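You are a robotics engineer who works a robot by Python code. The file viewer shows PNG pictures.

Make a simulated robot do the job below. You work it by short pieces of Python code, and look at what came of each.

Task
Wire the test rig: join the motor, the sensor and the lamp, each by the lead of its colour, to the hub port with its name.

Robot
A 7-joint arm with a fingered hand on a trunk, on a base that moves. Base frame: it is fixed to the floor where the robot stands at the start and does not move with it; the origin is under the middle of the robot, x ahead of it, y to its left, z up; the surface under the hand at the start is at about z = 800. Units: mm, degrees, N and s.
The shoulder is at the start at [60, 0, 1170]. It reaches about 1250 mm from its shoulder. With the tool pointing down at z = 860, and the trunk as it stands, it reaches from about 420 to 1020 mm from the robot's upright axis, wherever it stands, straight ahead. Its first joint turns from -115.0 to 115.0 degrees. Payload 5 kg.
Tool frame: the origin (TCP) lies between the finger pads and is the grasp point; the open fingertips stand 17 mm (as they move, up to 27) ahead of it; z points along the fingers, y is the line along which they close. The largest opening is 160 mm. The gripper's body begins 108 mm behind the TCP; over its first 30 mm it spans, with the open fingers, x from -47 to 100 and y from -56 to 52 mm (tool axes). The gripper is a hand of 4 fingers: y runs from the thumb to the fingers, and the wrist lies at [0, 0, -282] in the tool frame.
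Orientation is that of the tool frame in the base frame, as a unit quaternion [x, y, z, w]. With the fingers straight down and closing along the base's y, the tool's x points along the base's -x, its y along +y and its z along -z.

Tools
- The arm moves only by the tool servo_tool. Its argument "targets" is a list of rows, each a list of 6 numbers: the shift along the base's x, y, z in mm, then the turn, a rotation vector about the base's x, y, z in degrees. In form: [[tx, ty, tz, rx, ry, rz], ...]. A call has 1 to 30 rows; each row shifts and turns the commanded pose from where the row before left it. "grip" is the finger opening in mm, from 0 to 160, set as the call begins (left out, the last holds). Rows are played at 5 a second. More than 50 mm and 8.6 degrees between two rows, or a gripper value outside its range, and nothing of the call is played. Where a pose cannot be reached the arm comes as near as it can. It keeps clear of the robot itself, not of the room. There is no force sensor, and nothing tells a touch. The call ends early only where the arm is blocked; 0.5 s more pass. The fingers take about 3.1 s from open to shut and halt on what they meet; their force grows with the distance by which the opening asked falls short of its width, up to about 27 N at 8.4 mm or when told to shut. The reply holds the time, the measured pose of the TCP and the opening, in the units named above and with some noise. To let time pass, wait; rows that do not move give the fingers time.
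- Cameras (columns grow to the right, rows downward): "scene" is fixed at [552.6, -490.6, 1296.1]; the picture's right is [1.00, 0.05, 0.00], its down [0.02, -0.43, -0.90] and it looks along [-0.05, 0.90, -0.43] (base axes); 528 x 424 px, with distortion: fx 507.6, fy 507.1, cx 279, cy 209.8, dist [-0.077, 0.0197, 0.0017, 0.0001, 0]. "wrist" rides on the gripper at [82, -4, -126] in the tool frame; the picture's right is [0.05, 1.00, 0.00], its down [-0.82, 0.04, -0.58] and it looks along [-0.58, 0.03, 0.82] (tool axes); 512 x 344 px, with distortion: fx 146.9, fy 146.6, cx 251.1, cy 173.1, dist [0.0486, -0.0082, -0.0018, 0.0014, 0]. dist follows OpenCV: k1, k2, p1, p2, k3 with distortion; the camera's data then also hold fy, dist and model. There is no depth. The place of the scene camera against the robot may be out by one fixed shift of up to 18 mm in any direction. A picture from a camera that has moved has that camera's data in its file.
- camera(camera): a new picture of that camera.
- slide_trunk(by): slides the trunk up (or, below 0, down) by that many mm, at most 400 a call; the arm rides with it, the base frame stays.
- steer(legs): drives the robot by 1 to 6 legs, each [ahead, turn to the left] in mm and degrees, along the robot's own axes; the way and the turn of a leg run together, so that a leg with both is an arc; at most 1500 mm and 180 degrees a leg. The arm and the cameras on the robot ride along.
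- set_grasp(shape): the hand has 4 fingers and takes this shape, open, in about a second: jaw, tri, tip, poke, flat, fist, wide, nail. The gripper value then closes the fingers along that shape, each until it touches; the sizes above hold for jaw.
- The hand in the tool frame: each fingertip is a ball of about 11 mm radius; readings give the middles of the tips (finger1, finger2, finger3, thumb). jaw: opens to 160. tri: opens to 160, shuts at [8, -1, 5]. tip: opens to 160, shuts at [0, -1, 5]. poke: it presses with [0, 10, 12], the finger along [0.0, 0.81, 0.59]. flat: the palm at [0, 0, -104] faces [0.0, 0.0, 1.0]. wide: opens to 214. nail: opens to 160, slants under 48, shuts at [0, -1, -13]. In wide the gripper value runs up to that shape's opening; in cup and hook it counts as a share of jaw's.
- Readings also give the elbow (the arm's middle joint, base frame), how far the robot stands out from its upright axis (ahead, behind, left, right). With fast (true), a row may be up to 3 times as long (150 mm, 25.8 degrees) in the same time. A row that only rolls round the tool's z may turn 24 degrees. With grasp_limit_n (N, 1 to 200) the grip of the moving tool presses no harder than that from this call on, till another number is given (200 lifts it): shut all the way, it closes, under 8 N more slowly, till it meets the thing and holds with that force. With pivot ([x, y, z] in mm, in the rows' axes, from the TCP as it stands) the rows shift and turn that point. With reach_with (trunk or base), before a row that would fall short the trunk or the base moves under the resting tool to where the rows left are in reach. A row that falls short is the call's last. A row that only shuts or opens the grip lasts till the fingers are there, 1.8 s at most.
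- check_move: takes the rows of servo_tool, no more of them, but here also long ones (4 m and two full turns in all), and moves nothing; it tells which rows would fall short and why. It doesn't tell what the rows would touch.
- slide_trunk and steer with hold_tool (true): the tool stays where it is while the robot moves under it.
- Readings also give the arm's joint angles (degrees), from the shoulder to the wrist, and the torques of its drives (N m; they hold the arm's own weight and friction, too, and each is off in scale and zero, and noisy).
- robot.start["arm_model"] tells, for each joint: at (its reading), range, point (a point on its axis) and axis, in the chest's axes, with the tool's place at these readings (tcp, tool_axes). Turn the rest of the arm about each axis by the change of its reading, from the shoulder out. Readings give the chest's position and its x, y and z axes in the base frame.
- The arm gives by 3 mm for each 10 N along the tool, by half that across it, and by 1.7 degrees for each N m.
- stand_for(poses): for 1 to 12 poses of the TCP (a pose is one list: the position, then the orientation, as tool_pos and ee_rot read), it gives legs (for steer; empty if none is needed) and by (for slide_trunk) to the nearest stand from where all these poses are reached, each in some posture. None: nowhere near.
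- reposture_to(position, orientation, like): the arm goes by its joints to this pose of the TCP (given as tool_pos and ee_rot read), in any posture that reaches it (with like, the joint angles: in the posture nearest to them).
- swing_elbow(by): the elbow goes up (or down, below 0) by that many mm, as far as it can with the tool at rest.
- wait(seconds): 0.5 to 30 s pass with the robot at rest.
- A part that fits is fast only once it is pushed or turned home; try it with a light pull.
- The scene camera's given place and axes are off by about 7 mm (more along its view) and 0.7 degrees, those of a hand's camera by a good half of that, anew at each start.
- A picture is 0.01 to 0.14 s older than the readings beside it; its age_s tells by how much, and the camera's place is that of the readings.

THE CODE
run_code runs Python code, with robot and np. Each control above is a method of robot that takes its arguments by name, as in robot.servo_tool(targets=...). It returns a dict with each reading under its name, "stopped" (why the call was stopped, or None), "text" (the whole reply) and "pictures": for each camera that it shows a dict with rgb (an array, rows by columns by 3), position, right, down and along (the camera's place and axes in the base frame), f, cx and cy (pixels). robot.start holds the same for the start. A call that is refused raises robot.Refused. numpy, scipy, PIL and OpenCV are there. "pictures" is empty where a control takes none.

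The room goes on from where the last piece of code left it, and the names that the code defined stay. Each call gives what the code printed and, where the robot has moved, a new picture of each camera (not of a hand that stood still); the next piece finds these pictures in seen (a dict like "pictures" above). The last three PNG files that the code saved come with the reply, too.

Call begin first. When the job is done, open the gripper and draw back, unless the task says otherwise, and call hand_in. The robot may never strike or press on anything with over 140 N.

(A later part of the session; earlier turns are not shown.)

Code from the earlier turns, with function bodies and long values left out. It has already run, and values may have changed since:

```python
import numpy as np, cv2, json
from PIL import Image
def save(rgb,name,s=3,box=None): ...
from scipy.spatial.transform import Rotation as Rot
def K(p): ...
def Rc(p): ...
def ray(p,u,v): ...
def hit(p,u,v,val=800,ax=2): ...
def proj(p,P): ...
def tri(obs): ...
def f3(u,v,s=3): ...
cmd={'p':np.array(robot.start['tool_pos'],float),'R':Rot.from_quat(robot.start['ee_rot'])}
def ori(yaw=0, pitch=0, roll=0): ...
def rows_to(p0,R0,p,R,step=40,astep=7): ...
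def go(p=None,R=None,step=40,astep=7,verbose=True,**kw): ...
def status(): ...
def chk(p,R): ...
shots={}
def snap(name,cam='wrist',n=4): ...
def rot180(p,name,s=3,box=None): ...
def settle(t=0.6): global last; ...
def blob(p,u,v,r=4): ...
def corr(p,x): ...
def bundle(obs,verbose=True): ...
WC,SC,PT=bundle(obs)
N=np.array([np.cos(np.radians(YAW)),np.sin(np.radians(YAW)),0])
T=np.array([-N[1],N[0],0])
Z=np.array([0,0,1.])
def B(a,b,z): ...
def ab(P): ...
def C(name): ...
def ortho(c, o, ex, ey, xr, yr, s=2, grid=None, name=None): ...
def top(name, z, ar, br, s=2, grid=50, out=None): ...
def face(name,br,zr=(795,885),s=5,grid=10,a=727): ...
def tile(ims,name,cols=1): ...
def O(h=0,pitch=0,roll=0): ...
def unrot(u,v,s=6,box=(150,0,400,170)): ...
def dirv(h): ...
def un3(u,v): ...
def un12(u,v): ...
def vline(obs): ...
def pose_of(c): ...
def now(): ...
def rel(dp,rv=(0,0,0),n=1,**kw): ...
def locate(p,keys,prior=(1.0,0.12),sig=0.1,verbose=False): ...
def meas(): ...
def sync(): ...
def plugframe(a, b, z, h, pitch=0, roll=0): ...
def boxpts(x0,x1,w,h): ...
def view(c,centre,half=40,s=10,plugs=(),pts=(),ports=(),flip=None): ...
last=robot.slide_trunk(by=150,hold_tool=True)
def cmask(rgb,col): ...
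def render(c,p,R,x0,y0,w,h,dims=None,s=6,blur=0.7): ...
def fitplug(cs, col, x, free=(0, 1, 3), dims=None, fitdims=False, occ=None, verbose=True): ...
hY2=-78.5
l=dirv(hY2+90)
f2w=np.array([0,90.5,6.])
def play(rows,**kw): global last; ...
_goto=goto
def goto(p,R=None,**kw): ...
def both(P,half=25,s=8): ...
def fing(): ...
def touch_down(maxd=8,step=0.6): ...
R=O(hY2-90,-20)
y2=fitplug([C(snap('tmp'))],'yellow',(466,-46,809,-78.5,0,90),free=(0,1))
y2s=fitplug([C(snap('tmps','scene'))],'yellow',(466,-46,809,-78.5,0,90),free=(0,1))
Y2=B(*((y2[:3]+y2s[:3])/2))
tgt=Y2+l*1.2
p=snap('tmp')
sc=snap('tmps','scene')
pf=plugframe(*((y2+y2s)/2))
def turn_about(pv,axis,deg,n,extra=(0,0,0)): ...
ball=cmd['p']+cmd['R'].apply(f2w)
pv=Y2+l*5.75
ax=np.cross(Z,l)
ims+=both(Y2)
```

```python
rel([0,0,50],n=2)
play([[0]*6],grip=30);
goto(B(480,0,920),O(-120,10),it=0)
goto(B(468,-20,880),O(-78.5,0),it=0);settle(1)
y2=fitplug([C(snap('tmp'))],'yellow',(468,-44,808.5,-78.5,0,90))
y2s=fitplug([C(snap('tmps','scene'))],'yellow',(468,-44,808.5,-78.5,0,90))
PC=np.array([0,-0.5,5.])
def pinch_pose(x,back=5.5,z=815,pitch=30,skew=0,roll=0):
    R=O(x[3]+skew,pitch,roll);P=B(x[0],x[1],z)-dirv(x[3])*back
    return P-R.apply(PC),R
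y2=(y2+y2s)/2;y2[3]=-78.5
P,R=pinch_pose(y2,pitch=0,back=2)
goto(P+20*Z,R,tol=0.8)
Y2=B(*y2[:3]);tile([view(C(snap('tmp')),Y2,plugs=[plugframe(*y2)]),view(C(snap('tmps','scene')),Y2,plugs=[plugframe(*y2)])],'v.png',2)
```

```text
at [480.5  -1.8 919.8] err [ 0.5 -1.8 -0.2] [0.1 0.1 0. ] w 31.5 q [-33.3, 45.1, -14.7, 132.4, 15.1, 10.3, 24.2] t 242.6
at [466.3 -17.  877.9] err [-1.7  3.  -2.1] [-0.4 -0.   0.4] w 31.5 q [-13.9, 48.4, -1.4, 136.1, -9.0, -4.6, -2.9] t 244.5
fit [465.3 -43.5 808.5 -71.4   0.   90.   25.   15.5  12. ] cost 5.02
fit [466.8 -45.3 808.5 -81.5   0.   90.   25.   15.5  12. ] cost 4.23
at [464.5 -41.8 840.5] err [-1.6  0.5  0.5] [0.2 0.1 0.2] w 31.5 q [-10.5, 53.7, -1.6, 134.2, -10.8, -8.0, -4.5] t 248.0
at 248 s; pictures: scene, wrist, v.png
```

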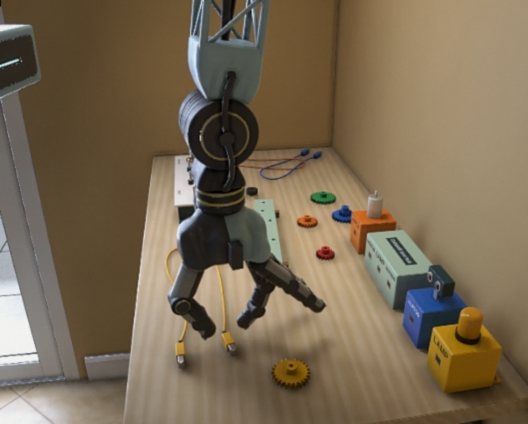

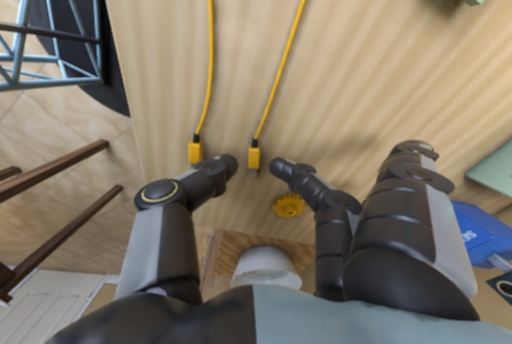

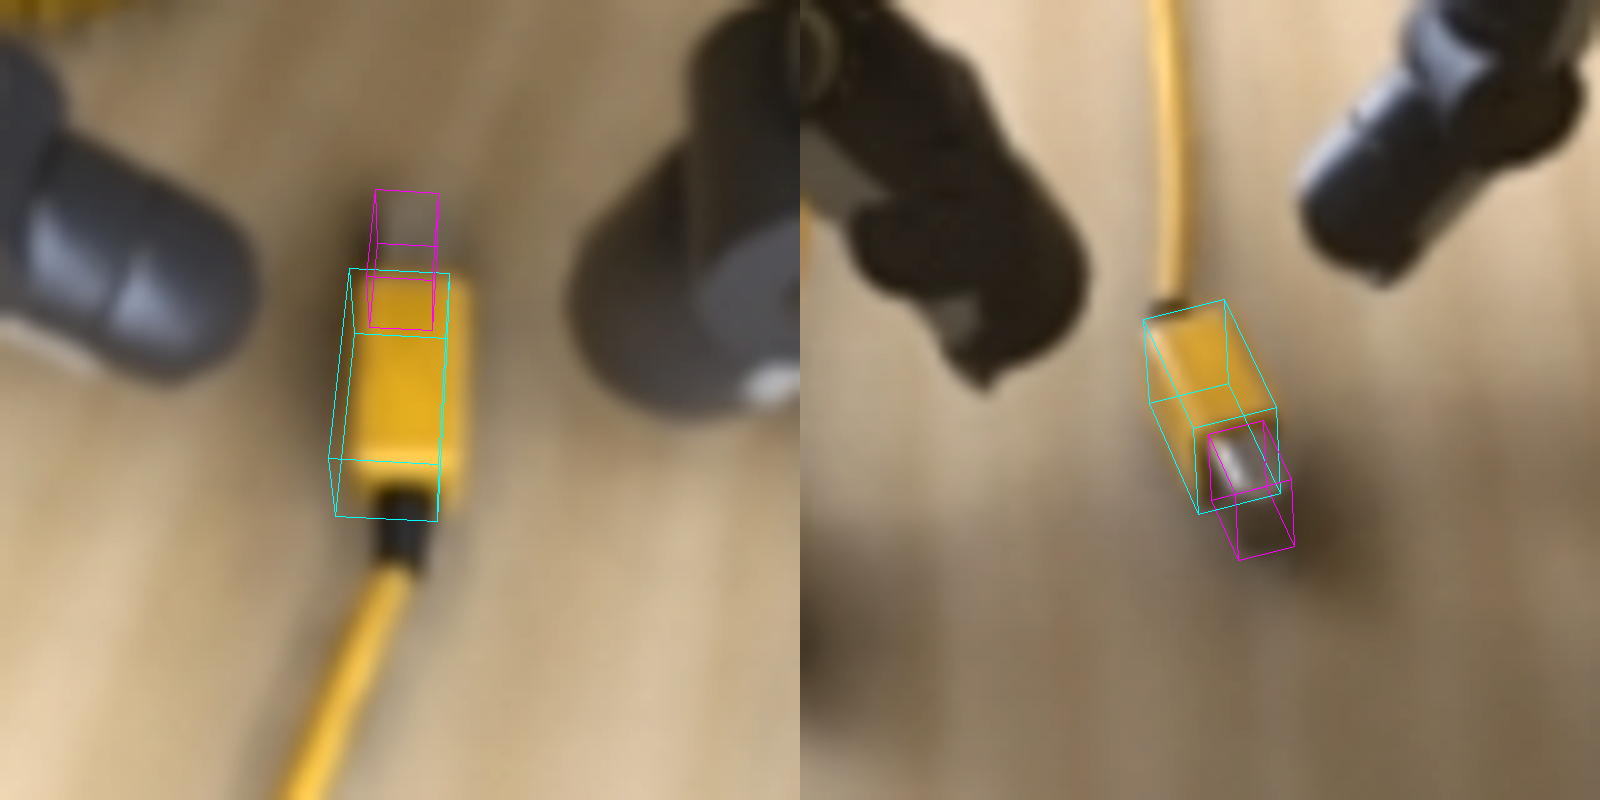

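```python
rel([0,0,-20.5],n=5);settle(0.5);print(ab(meas()[0]),fing())
play([[0]*6],grip=3);settle(1.0);print(last['fingertips'],last['width'])
ims=both(Y2,half=40,s=5)
rel([0,0,55],n=7);settle(0.5);print(last['fingertips'],last['width']);sync()
ims+=both(cmd['p'],half=40,s=5)
d=dirv(-78.5);l=dirv(11.5)
turn_about(cmd['p']-8*Z,np.cross(Z,-l),50,10);settle(1);print(last['fingertips'],last['width'],last['joint angles'])
ims+=both(cmd['p'],half=40,s=5)
tile(ims,'v.png',4);save(shots['tmps']['rgb'],'s.png',4,(100,180,400,424))
```

```text
[466.1 -41.3 819.9] (31.5, (0.0, 25.6, 5.9), (-0.4, -27.8, 3.5))
[[29.2, 93.9, 3.8], [-0.1, 12.8, 5.9], [-30.3, 101.4, 1.9], [-0.1, -16.2, 3.4]] 10.6
[[30.1, 94.2, 4.4], [-0.1, 12.8, 5.9], [-30.0, 93.9, 4.6], [-0.1, -16.2, 3.4]] 10.6
[[30.1, 94.2, 4.4], [-0.1, 12.8, 5.9], [-30.0, 93.9, 4.6], [-0.1, -16.2, 3.4]] 10.6 [-5.7, 54.2, -2.1, 146.5, -13.8, -42.1, -7.8]
at 258 s; pictures: scene, wrist, v.png, s.png
```

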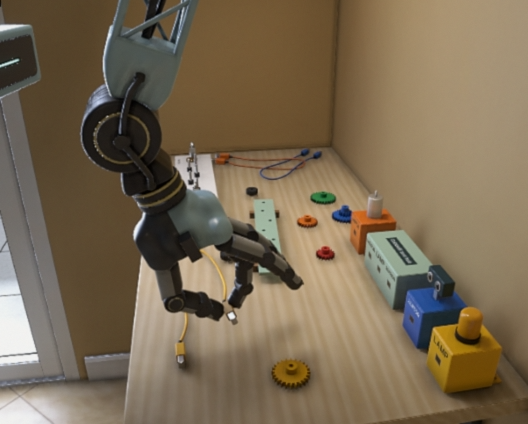

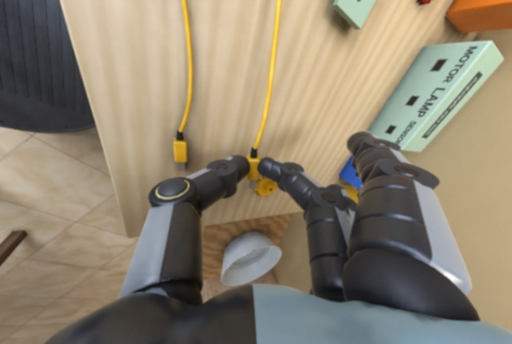

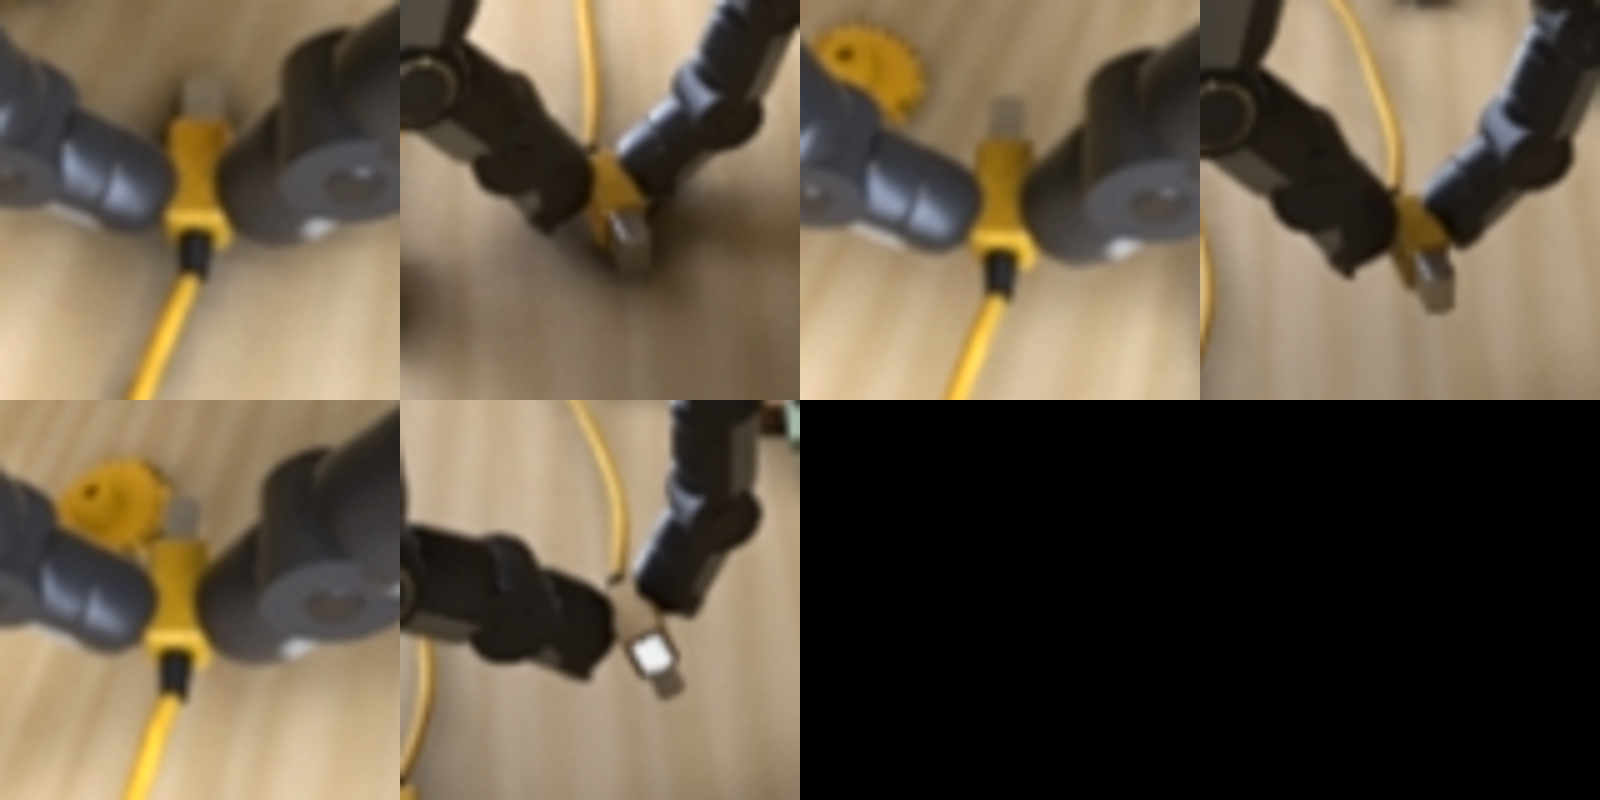

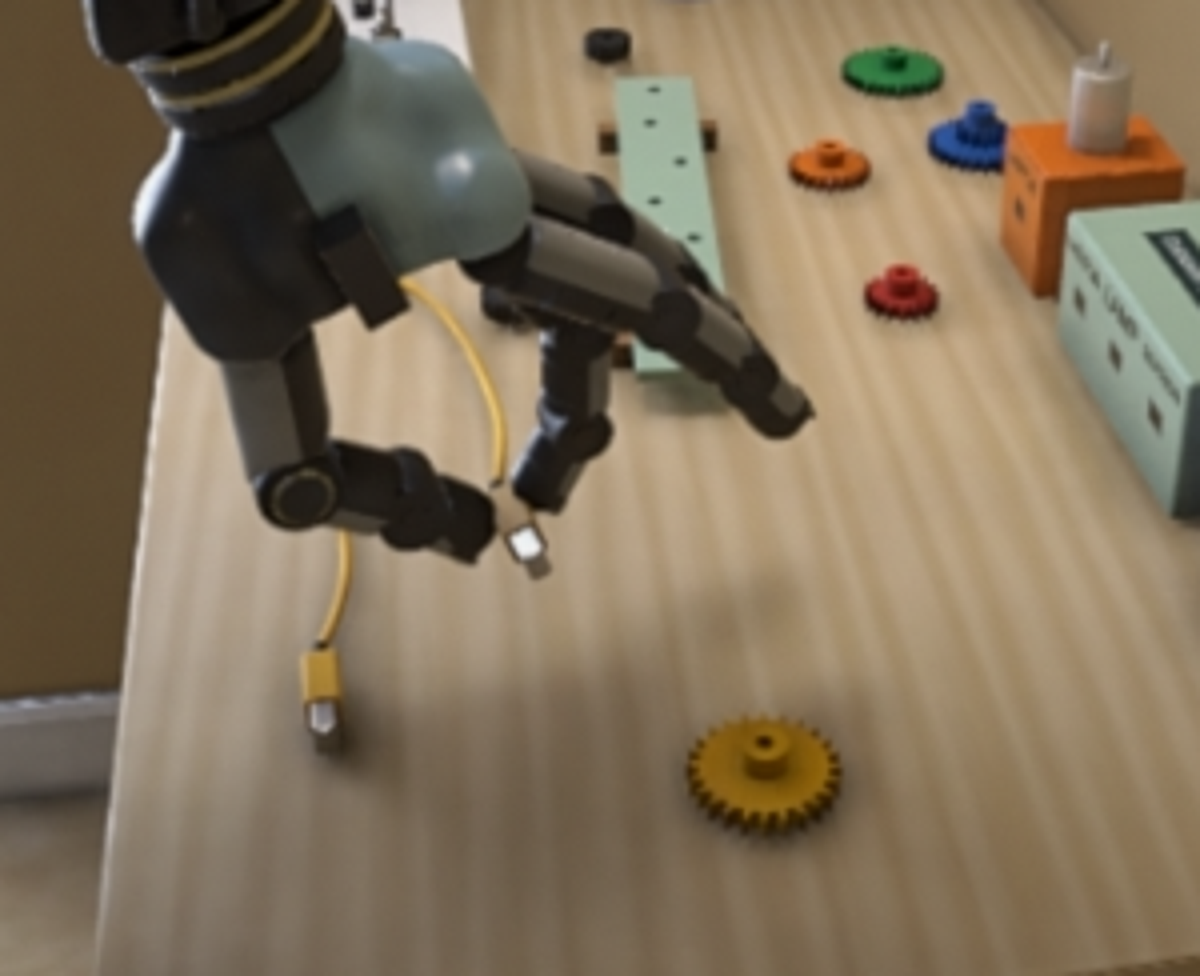

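```python
for g,lim in [(7,200),(3,200),(0,10),(0,20),(0,5),(0,200)]:
    play([[0]*6],grip=g,grasp_limit_n=lim);settle(2);print(g,lim,last['fingertips'],last['width'])
save(snap('tmps','scene')['rgb'],'s.png',4,(100,180,400,424))
```

```text
7 200 [[30.1, 94.2, 4.4], [0.1, 13.8, 6.0], [-30.0, 93.9, 4.6], [0.1, -17.3, 4.1]] 10.1
3 200 [[29.6, 95.8, 3.8], [0.1, 13.8, 6.0], [-29.7, 95.8, 4.3], [-0.2, -16.3, 2.9]] 10.2
0 10 [[29.8, 94.9, 4.9], [0.1, 13.8, 6.0], [-30.3, 95.2, 4.7], [-0.2, -17.0, 4.2]] 8.5
0 20 [[30.5, 94.7, 3.5], [0.1, 13.8, 6.0], [-30.3, 94.4, 4.6], [-0.2, -15.7, 4.8]] 8.4
0 5 [[29.8, 99.7, 2.9], [0.1, 13.8, 6.0], [-30.3, 99.3, 3.7], [-0.1, -17.0, 3.8]] 9.1
0 200 [[29.9, 95.8, 4.5], [0.1, 13.8, 6.0], [-30.2, 96.6, 4.9], [-0.3, -16.3, 2.6]] 8.5
at 274 s; pictures: scene, wrist, s.png
```

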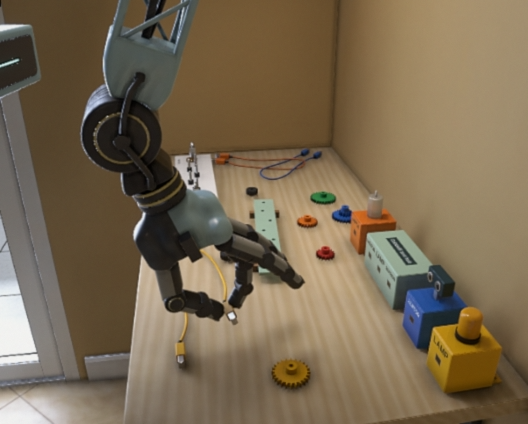

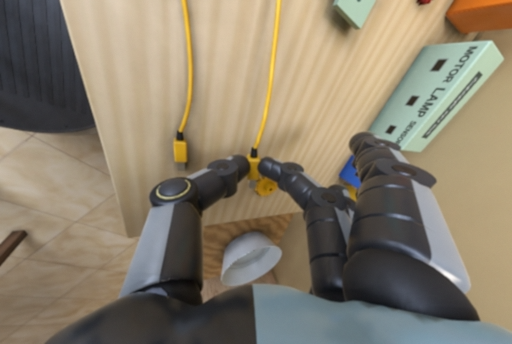

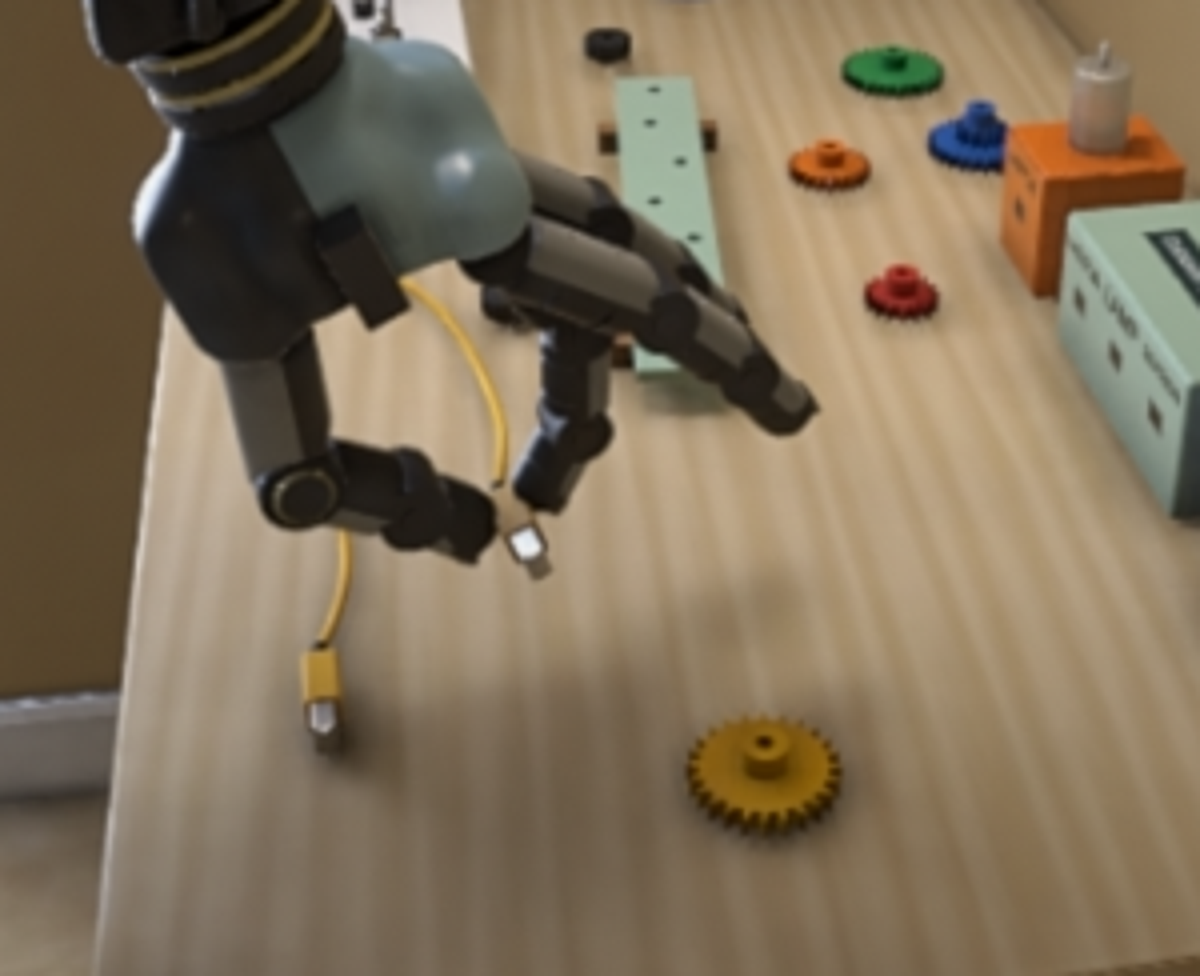

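```python
q,Q=meas();sc=C('tmps')
def onplane(c,u,v,p0,n):
    o,d=ray(c,u,v);return o+d*((p0-o)@n)/(d@n)
for nm,(u,v),xo in [('knuckle',(302,495),-15),('dip',(410,520),-13),('nail',(476,561),0),('nose tip',(535,555),-27),('finger pip',(572,335),-10),('finger dip',(580,432),-10),('boot',(498,485),19)]:
    X=onplane(sc,*(np.array(f3(u,v,4))+[100,180]),q+Q.apply([xo,0,0]),Q.apply([1,0,0]));print(nm,Q.inv().apply(X-q),ab(X))
print(ab(q),ab(q+Q.apply(last['fingertips'][3])))
```

```text
knuckle [-15.  -52.9 -51.8] [400.5 -70.4 901.3]
dip [-13.  -28.6 -19.7] [433.8 -61.3 880.5]
nail [ -0.  -18.4  20.7] [455.2 -43.4 846.9]
nose tip [-27.    1.2   8.4] [473.9 -67.3 865.5]
finger pip [-10.   46.9 -50.5] [490.7 -46.9 937.2]
finger dip [-10.   34.1 -13.8] [492.4 -46.3 898.4]
boot [19.   0.6 11.7] [465.3 -22.1 862.5]
[464.4 -41.7 873. ] [450.6 -44.8 864.5]
at 274 s; pictures: none, as the robot has not moved
```

```python
rel(N*45,n=4);rel([0,0,-38],n=6);settle(0.5);sync();print(ab(cmd['p']),last['joint angles'])
P=cmd['p'].copy();ims=[view(C(snap('tmps','scene',2)),P,half=50,s=4)]
for g in [8,9,10,11,13,20,35]:
    play([[0]*6],grip=g);settle(1.5);print(g,last['fingertips'],last['width']);ims.append(view(C(snap('tmps','scene',2)),P,half=50,s=4))
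tile(ims,'v.png',4)
```

```text
[510.4 -41.5 835.5] [-6.1, 58.2, -1.2, 138.9, -13.3, -38.6, -7.0]
8 [[29.9, 95.8, 4.5], [-0.7, 14.5, 7.3], [-30.2, 96.6, 4.9], [0.1, -17.1, 2.1]] 9.7
9 [[29.9, 95.8, 4.5], [0.5, 13.3, 5.7], [-30.2, 96.6, 4.9], [0.3, -17.5, 4.0]] 9.6
10 [[29.9, 95.8, 4.5], [0.5, 13.3, 5.7], [-30.2, 96.6, 4.9], [-0.2, -16.9, 2.4]] 10.7
11 [[29.9, 95.8, 4.5], [0.5, 13.3, 5.7], [-30.2, 96.6, 4.9], [-0.2, -16.9, 2.4]] 11.2
13 [[29.9, 95.8, 4.5], [0.1, 14.8, 5.8], [-30.2, 96.6, 4.9], [-0.2, -16.9, 2.4]] 13.0
20 [[29.2, 125.4, -15.2], [0.0, 20.1, 6.3], [-29.1, 124.6, -14.8], [0.1, -23.6, 4.2]] 21.0
35 [[29.2, 125.4, -15.2], [0.1, 28.3, 5.4], [-29.1, 124.6, -14.8], [0.8, -29.6, 4.5]] 36.4
at 292 s; pictures: scene, wrist, v.png
```

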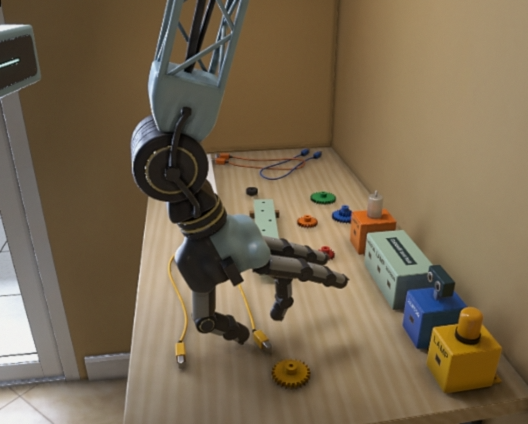

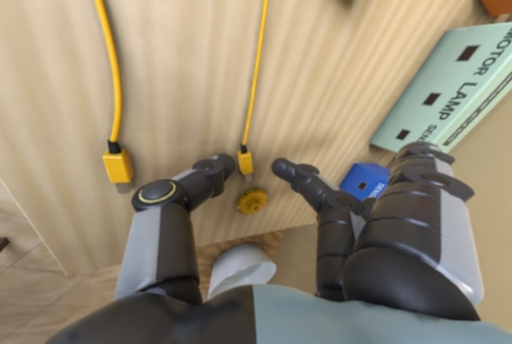

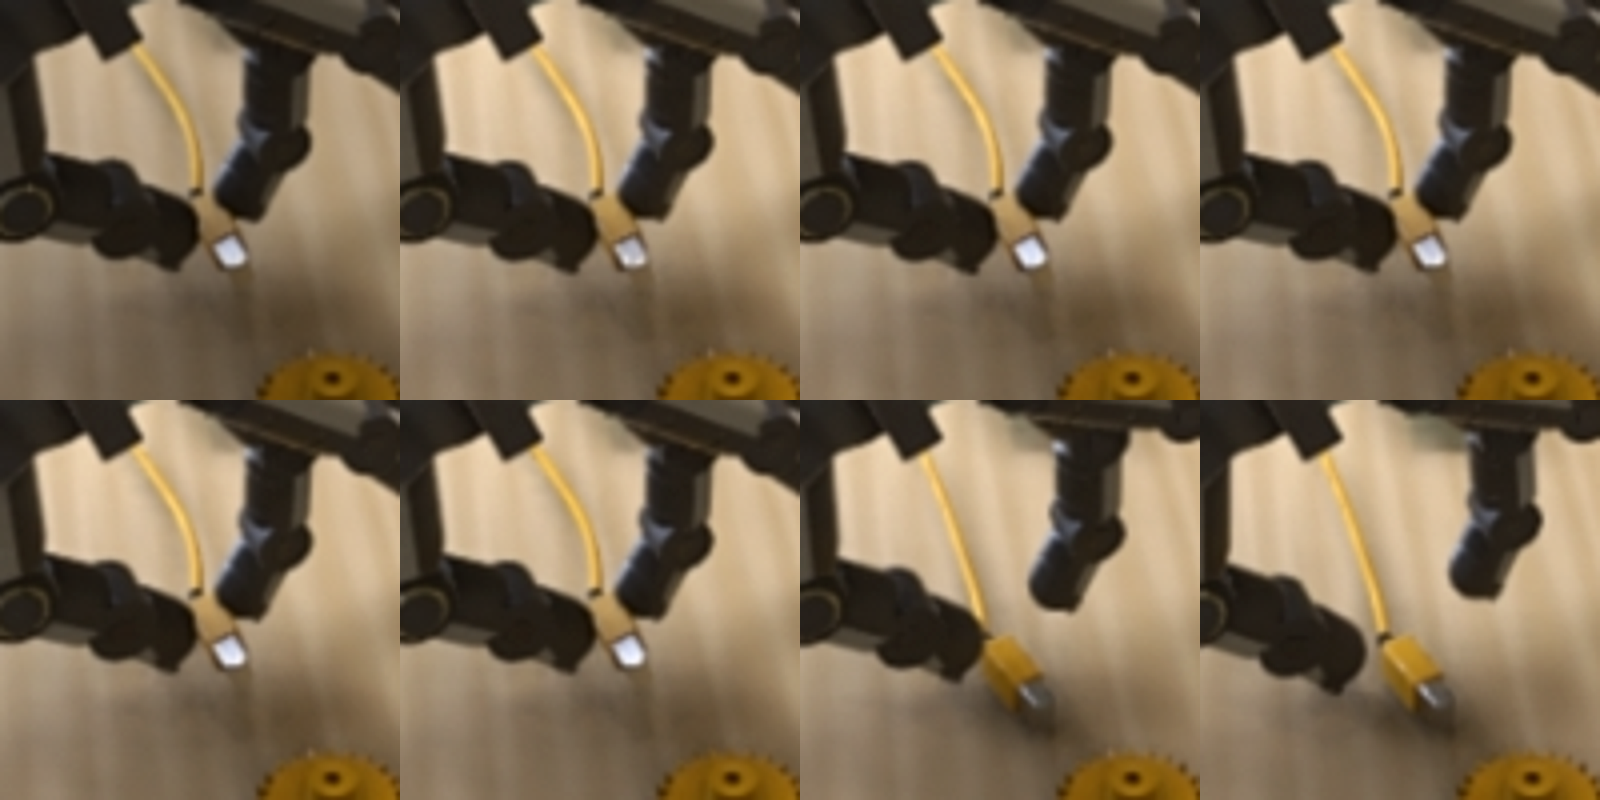

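```python
rel([0,0,40]-dirv(11.5)*5,n=4)
goto(B(540,0,920),O(-78.5,0),it=0)
goto(B(635,-120,860),O(-78,38),it=0);settle(1)
p=snap('w13',n=6);save(p['rgb'],'w13.png',3)
tile([face('w13',(-105,-45),(815,855),s=16,grid=5),face('w13',(-14,46),(815,855),s=16,grid=5)],'faces2.png')
```

```text
at [540.4  -0.7 919.9] err [ 0.4 -0.7 -0.1] [-0.4 -0.   0.1] w 36.4 q [-13.8, 44.0, 1.1, 128.3, -8.3, 7.9, -1.7] t 294.8
STOPPED/SHORT None [-4.4  8.  -1.7]
at [ 629.9 -113.1  859.3] err [-5.1  6.9 -0.7] [ 0.8 -0.1  3.8] w 36.4 q [-53.8, 70.4, -38.2, 116.4, -18.8, 4.0, 27.3] t 296.6
at 298 s; pictures: scene, wrist, w13.png, faces2.png
```

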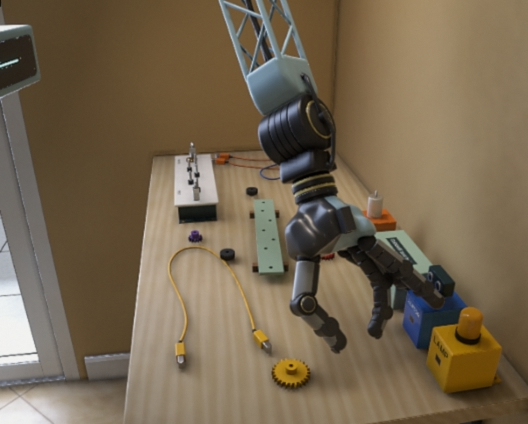

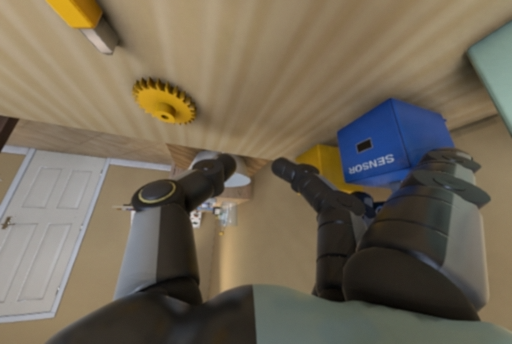

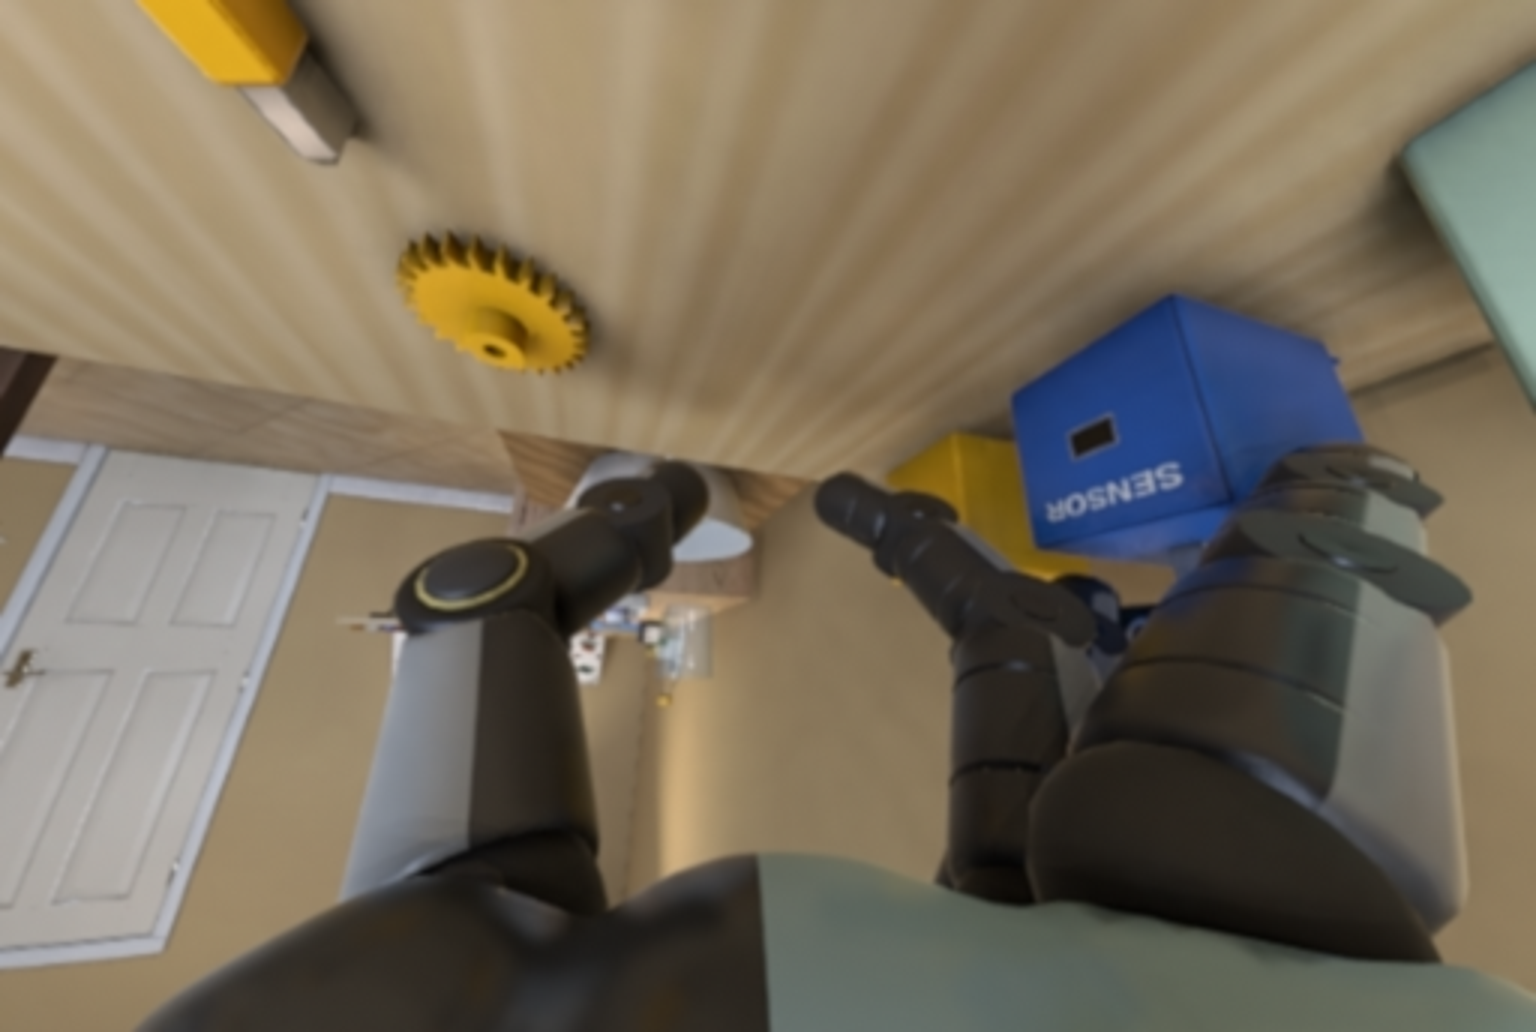

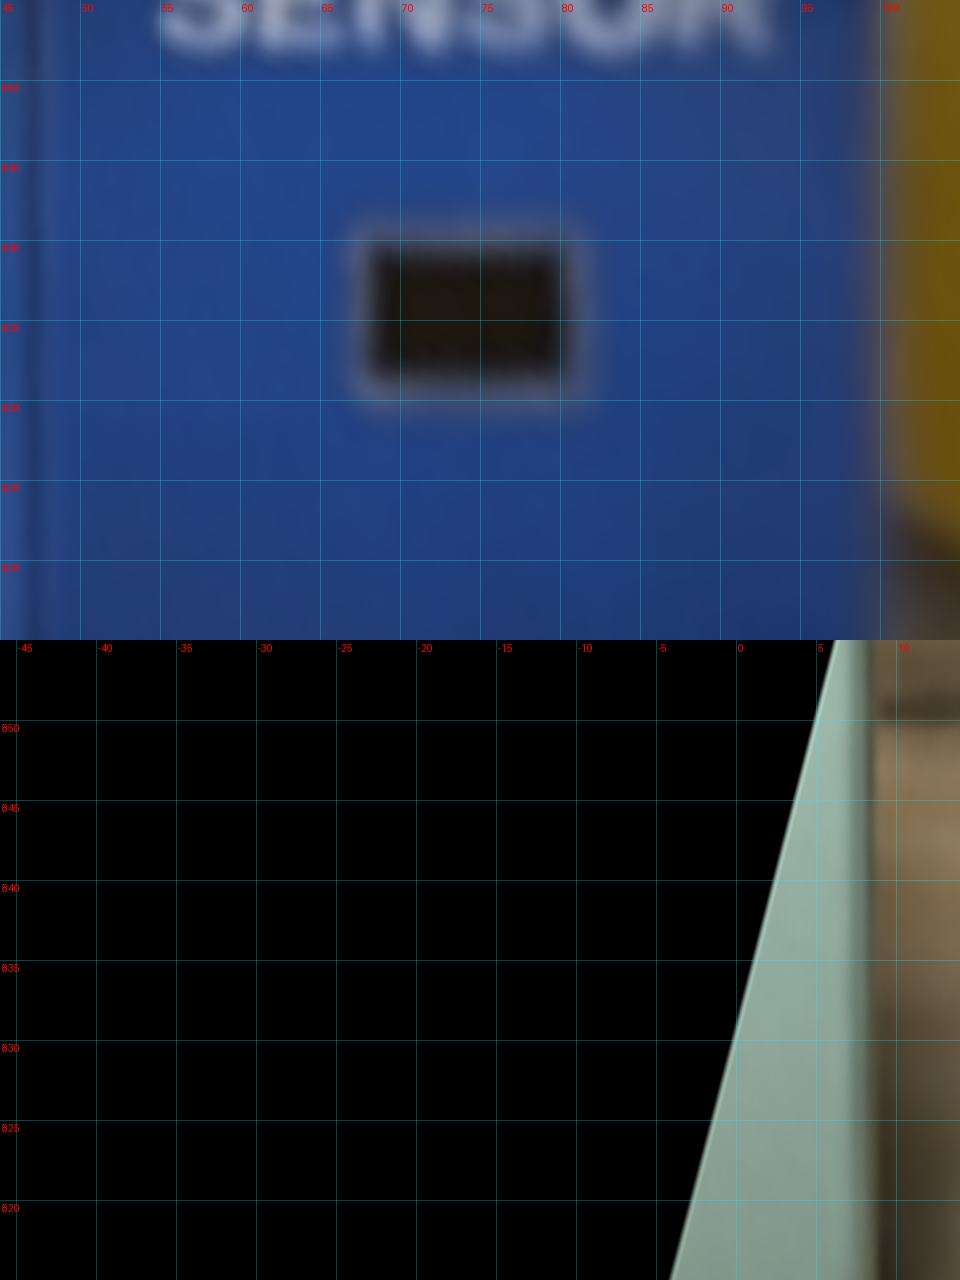

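```python
print(last['fingertips'],last['joint torques'])
rel(-N*25+T*8+Z*10,n=3);settle(0.5);print(last['fingertips'])
goto(B(560,-20,950),O(-50,15),it=0)
goto(B(560,100,1050),O(0,0),it=0);settle(1)
p=snap('w14');sc=snap('s14','scene')
c,x,r=locate(p,['h1','h2','h3','h4','pm','hm','hl','hs','yg'],verbose=False);print(x,np.abs(r).max())
for k in ['bk1','ps']:
    uv=proj(c,PT[k])[0];print(k,uv,blob(p,*uv,3))
tile([Image.fromarray(shots[k]['rgb']).crop((130,130,528,424)).resize((1194,882),Image.BICUBIC) for k in ('s0','s14')],'s.png',1)
```

```text
[[29.6, 135.1, -26.0], [0.1, 28.3, 5.4], [-30.0, 114.7, -6.5], [0.8, -29.6, 4.5]] [8.09, -38.87, -24.91, -5.59, 1.2, 0.68, 1.38]
STOPPED/SHORT None [8.5 3.9 1.3]
[[30.8, 115.7, -8.2], [0.1, 28.3, 5.4], [-30.3, 134.9, -25.2], [0.8, -29.6, 4.5]]
STOPPED/SHORT None [-3.7 -8.9  1.6]
at [557.2 -28.6 950.7] err [-2.8 -8.6  0.7] [-2.5  0.8 -2.9] w 36.4 q [-37.8, 43.1, -20.3, 131.4, -34.8, 2.7, 7.7] t 300.9
at [ 561.1  102.6 1047. ] err [ 1.1  2.6 -3. ] [-0.1  0.3  0. ] w 36.4 q [0.9, 34.5, 32.0, 125.5, -37.2, 29.9, -43.3] t 302.9
[-1.3  1.4 -1.  -0.1 -0.1 -0.1] 0.1101253283936785
bk1 [299.7  75. ] (np.float64(300.43646938949706), np.float64(74.82833765970418))
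ps [186.9 173.8] (np.float64(187.81503436246317), np.float64(176.44497503618203))
at 304 s; pictures: scene, wrist, s.png
```

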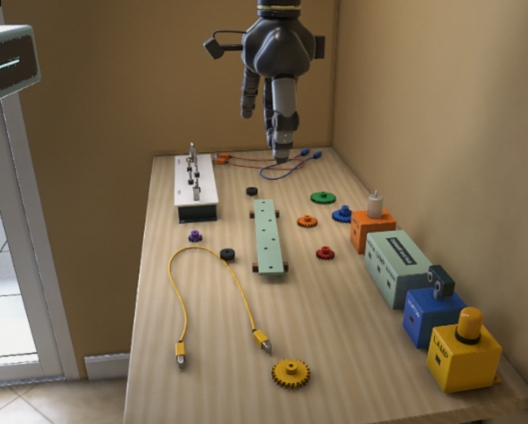

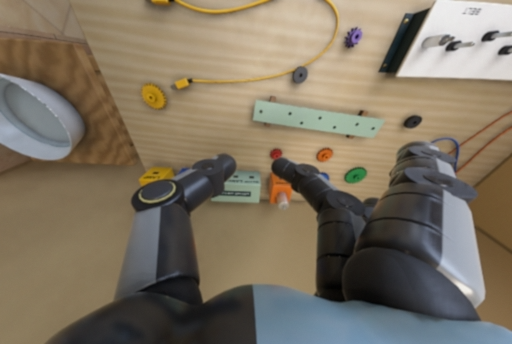

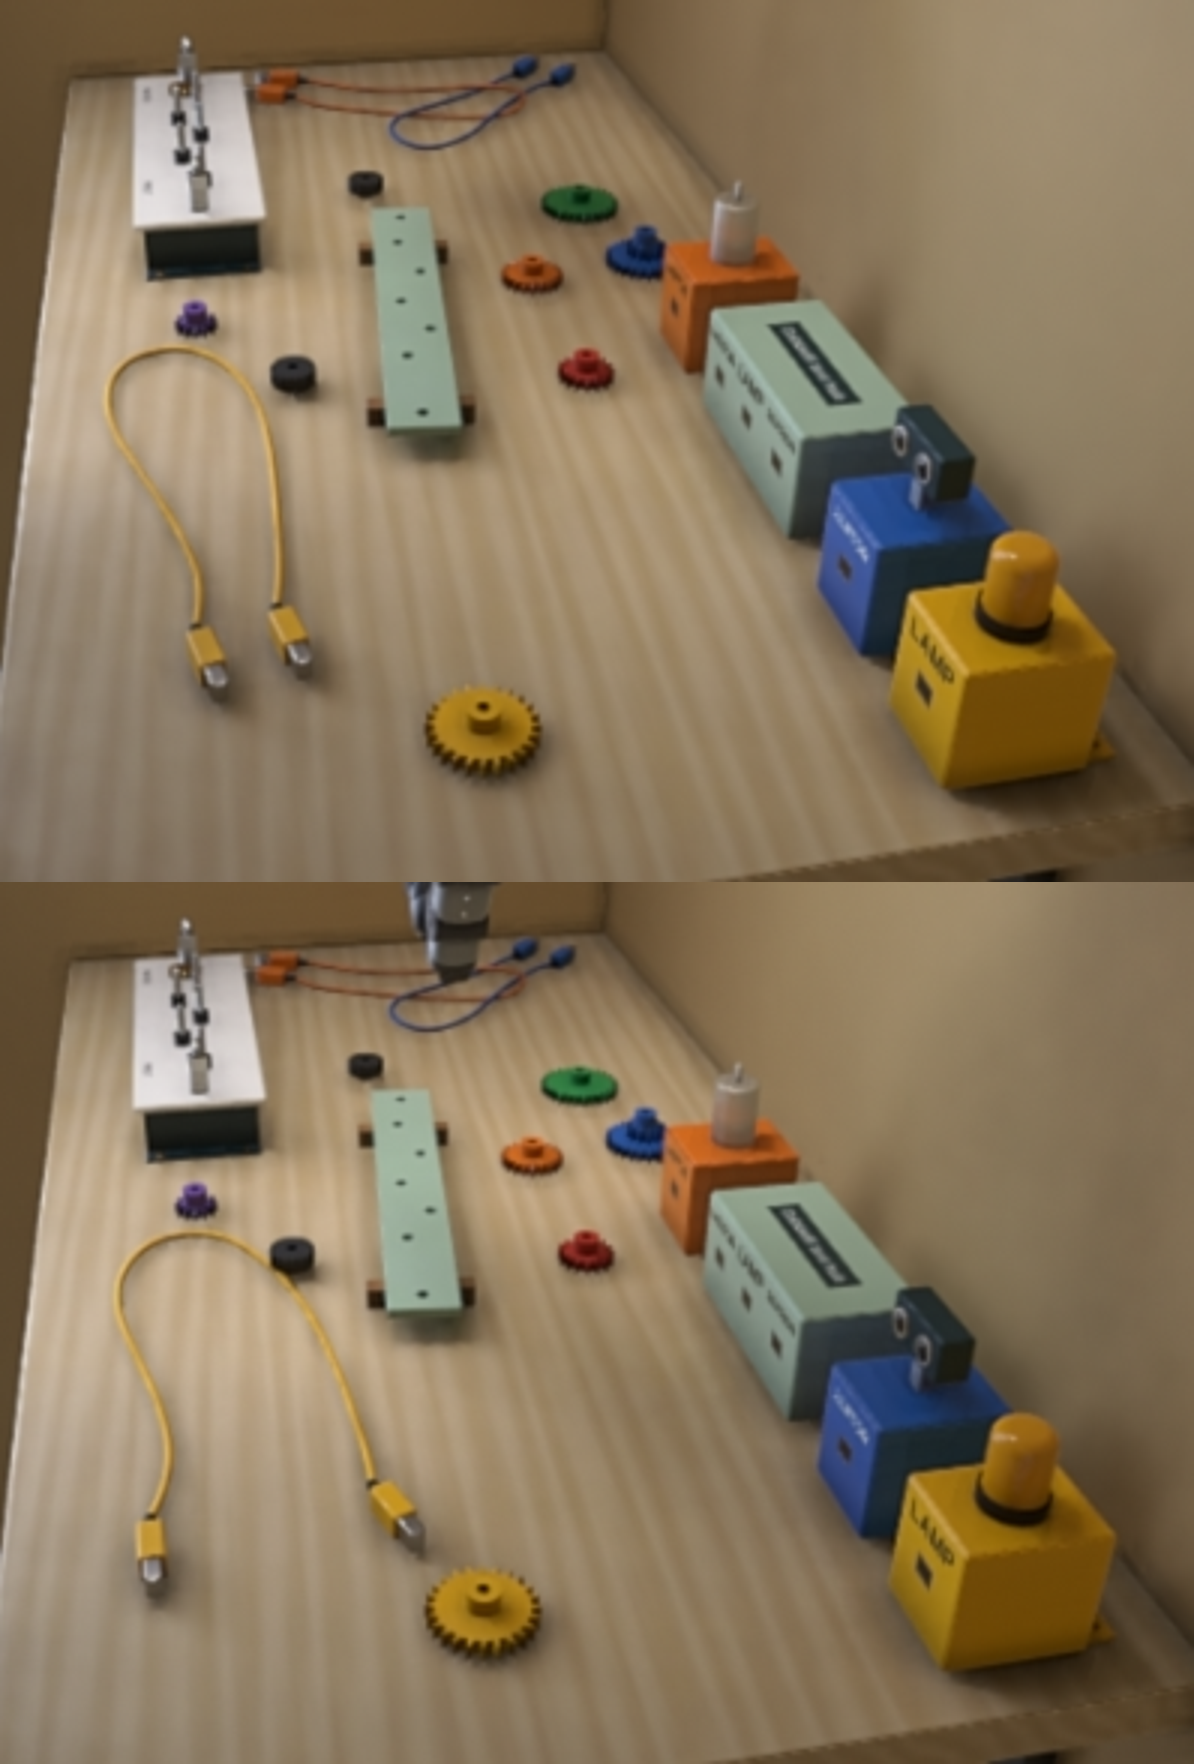

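```python
def hand_spheres(w,idle='both'):
    S=[]
    def chain(name,pts,n=4):
        for (p,r),(q,s) in zip(pts[:-1],pts[1:]):
            for t in np.linspace(0,1,n,endpoint=False): S.append((name,np.array(p)*(1-t)+np.array(q)*t,r*(1-t)+s*t))
        S.append((name,np.array(pts[-1][0],float),pts[-1][1]))
    h=w/2
    chain('thumb',[((0,-12-h,4),13),((0,-26-h,-15),14),((0,-52-0.55*h,-48),17),((0,-42,-105),17)])
    chain('finger',[((0,10+h,6),11),((0,27+0.85*h,-14),12),((0,44+0.55*h,-50),14),((0,40,-105),14)])
    for x in(-30,30):
        if idle in('both','out'): chain('idleO',[((x,125,-15),11.5),((x,80,-62),14),((x,40,-105),14)],5)
        if idle in('both','in'): chain('idleI',[((x,95,4.5),11.5),((x,72,-52),14),((x,40,-105),14)],5)
    for x in(-25,25):
        for y in(-30,30):
            for z in(-128,-160): S.append(('palm',np.array([x,y,z],float),29))
    S.append(('back',np.array([-50,0,-135.]),18));S.append(('cam',np.array([84,-4,-128.]),20));S.append(('cam',np.array([62,-4,-135.]),12))
    for z,r in((-195,42),(-230,48),(-282,65)): S.append(('wrist',np.array([0,0,z],float),r))
    return S
BOX={'motor':(727,797,163,218,867),'mcyl':(746,778,175,207,918),'hub':(727,797,-7,130,867),'sensor':(727,797,-101,-47,867),'shead':(748,780,-99,-49,915),
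'lamp':(727,797,-186,-131,867),'dome':(744,780,-177,-141,918),'wallA':(843,2000,-2000,2000,3000),'wallB':(-1000,2000,772,2000,3000),
'plate':(390,486,340,659,843),'posts':(418,455,365,645,900),'board':(525,612,103,400,822),'table':(330,843,-215,772,801)}
GEARS={'ygear':(542,-118,27,820),'bk1':(487,190,15,818),'bk2':(570,468,15,818),'purple':(429,272,14,828),'red':(666,172,18,822),'ogear':(663,305,23,820),'bgear':(748,315,28,830),'green':(727,413,30,820)}
def clearance(p,R,w=None,idle='both',skip=()):
    w=last['width'] if w is None else w
    S=hand_spheres(w,idle);P=ab(p+R.apply(np.array([s[1] for s in S])));r=np.array([s[2] for s in S]);out=[]
    for k,(a0,a1,b0,b1,z1) in BOX.items():
        if k in skip: continue
        d=np.stack([np.maximum(a0-P[:,0],P[:,0]-a1),np.maximum(b0-P[:,1],P[:,1]-b1),P[:,2]-z1],1)
        dist=np.linalg.norm(np.maximum(d,0),axis=1)+np.minimum(d.max(1),0)-r;i=dist.argmin();out.append((round(float(dist[i]),1),k,S[i][0]))
    for k,(a,b,rr,z1) in GEARS.items():
        if k in skip: continue
        d=np.stack([np.hypot(P[:,0]-a,P[:,1]-b)-rr,P[:,2]-z1],1)
        dist=np.linalg.norm(np.maximum(d,0),axis=1)+np.minimum(d.max(1),0)-r;i=dist.argmin();out.append((round(float(dist[i]),1),k,S[i][0]))
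    return sorted(out)
def pathclear(p,R,w=None,idle='both',skip=(),p0=None,R0=None):
    p0=cmd['p'] if p0 is None else p0;R0=cmd['R'] if R0 is None else R0
    rv=(R*R0.inv()).as_rotvec();n=int(max(np.linalg.norm(p-p0)/8,np.linalg.norm(rv)/0.04))+2
    return min(clearance(p0+(p-p0)*t,Rot.from_rotvec(rv*t)*R0,w,idle,skip)[0]+(round(t,2),) for t in np.linspace(0,1,n)[1:])
def goto(p,R=None,margin=4,idle='both',skip=(),**kw):
    R=cmd['R'] if R is None else R;p=np.array(p,float)
    sync();c=pathclear(p,R,idle=idle,skip=skip)
    c0=clearance(cmd['p'],cmd['R'],idle=idle,skip=skip)[0][0]
    if c[0]<min(margin,c0-0.5): raise RuntimeError('too close %s'%(c,))
    ok=_goto(p,R,**kw)
    if not ok: raise RuntimeError('move fell short')
    return ok
print(clearance(B(635,-120,860),O(-78,38),36)[:3])
y2=fitplug([C('s14')],'yellow',(513,-45,808.5,-60,0,90));y2w=fitplug([c],'yellow',y2)
y1=fitplug([C('s14')],'yellow',(398,-58,808.5,-95,0,90))
top('w14',803,(330,640),(-150,300),3,25,'t.png')
```

```text
[(-25.1, 'sensor', 'idleO'), (-13.9, 'shead', 'idleO'), (-2.2, 'lamp', 'idleI')]
fit [513.  -48.  808.5 -71.2   0.   90.   25.   15.5  12. ] cost 3.60
fit [513.2 -48.8 808.5 -65.9   0.   90.   25.   15.5  12. ] cost 2.66
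fit [399.8 -56.2 808.5 -89.9   0.   90.   25.   15.5  12. ] cost 4.66
at 304 s; pictures: t.png
```

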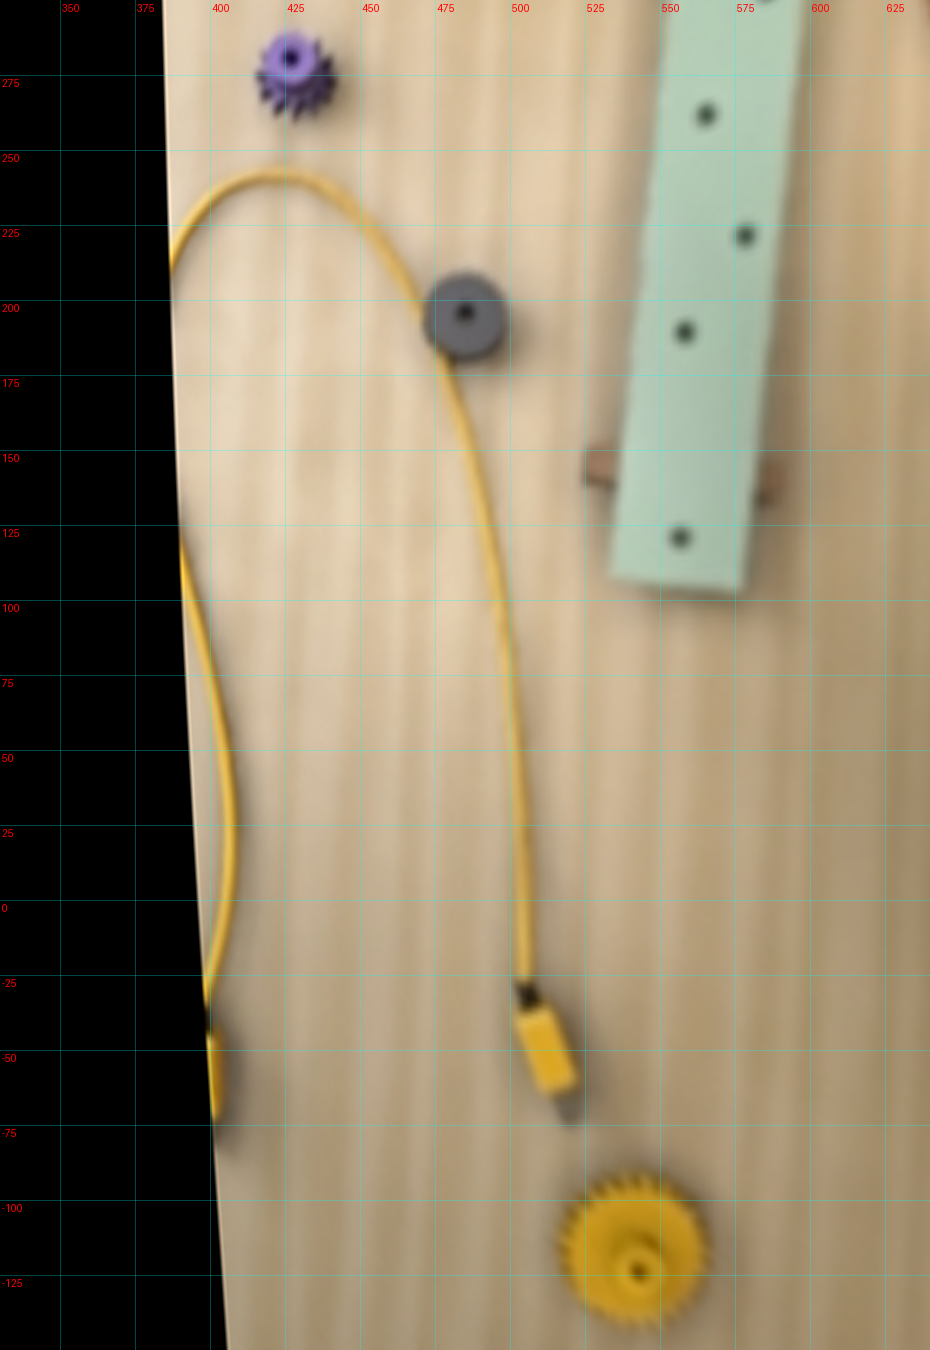

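```python
PL,PW,PH=25,14.5,11.8
def relto(p,R,q,Q,n=None,**kw):
    # move by the difference between a wanted pose and a pose measured in a picture
    rows=rows_to(q,Q,p,R,step=kw.pop('step',6),astep=3);ok=play(rows,**kw);cmd['p'],cmd['R']=np.array(p,float),R;return ok
def hover(x,col,up=20,free=(0,1),show=True,**pk):
    P,R=pinch_pose(x,**pk)
    goto(P+up*Z,R,it=0,idle='out');settle(0.5)
    p=snap('tmp');c=C(p);x2=fitplug([c],col,x,free=free)
    P,R=pinch_pose(x2,**pk);q,Q=pose_of(p);print('corr',ab(P+up*Z-q))
    if show: tile([view(c,B(*x2[:3]),plugs=[plugframe(*x2)]),view(C(snap('tmps','scene')),B(*x2[:3]),plugs=[plugframe(*x2)])],'v.png',2)
    return x2,P,R,q,Q
play([[0]*6],grip=30)
goto(B(520,-20,920),O(-68,0),it=0)
x=np.array([513,-48.5,808.3,-68,0,90])
x,P,R,q,Q=hover(x,'yellow',pitch=0,back=2)
```

```text
at [519.4 -21.2 921.6] err [-0.6 -1.2  1.6] [-0.2 -0.2 -0. ] w 29.2 q [-9.0, 43.2, 3.3, 131.3, -23.7, 5.9, -0.1] t 307.3
at [512.1 -48.6 842.3] err [-0.6 -2.2  2.3] [-0.1  0.   0.1] w 29.3 q [-9.7, 53.4, -1.1, 128.3, -24.9, -1.8, -1.2] t 308.4
fit [511.7 -48.  808.3 -68.    0.   90.   25.   14.5  11.8] cost 6.20
corr [-0.4  2.5 -1.9]
at 309 s; pictures: scene, wrist, v.png
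```

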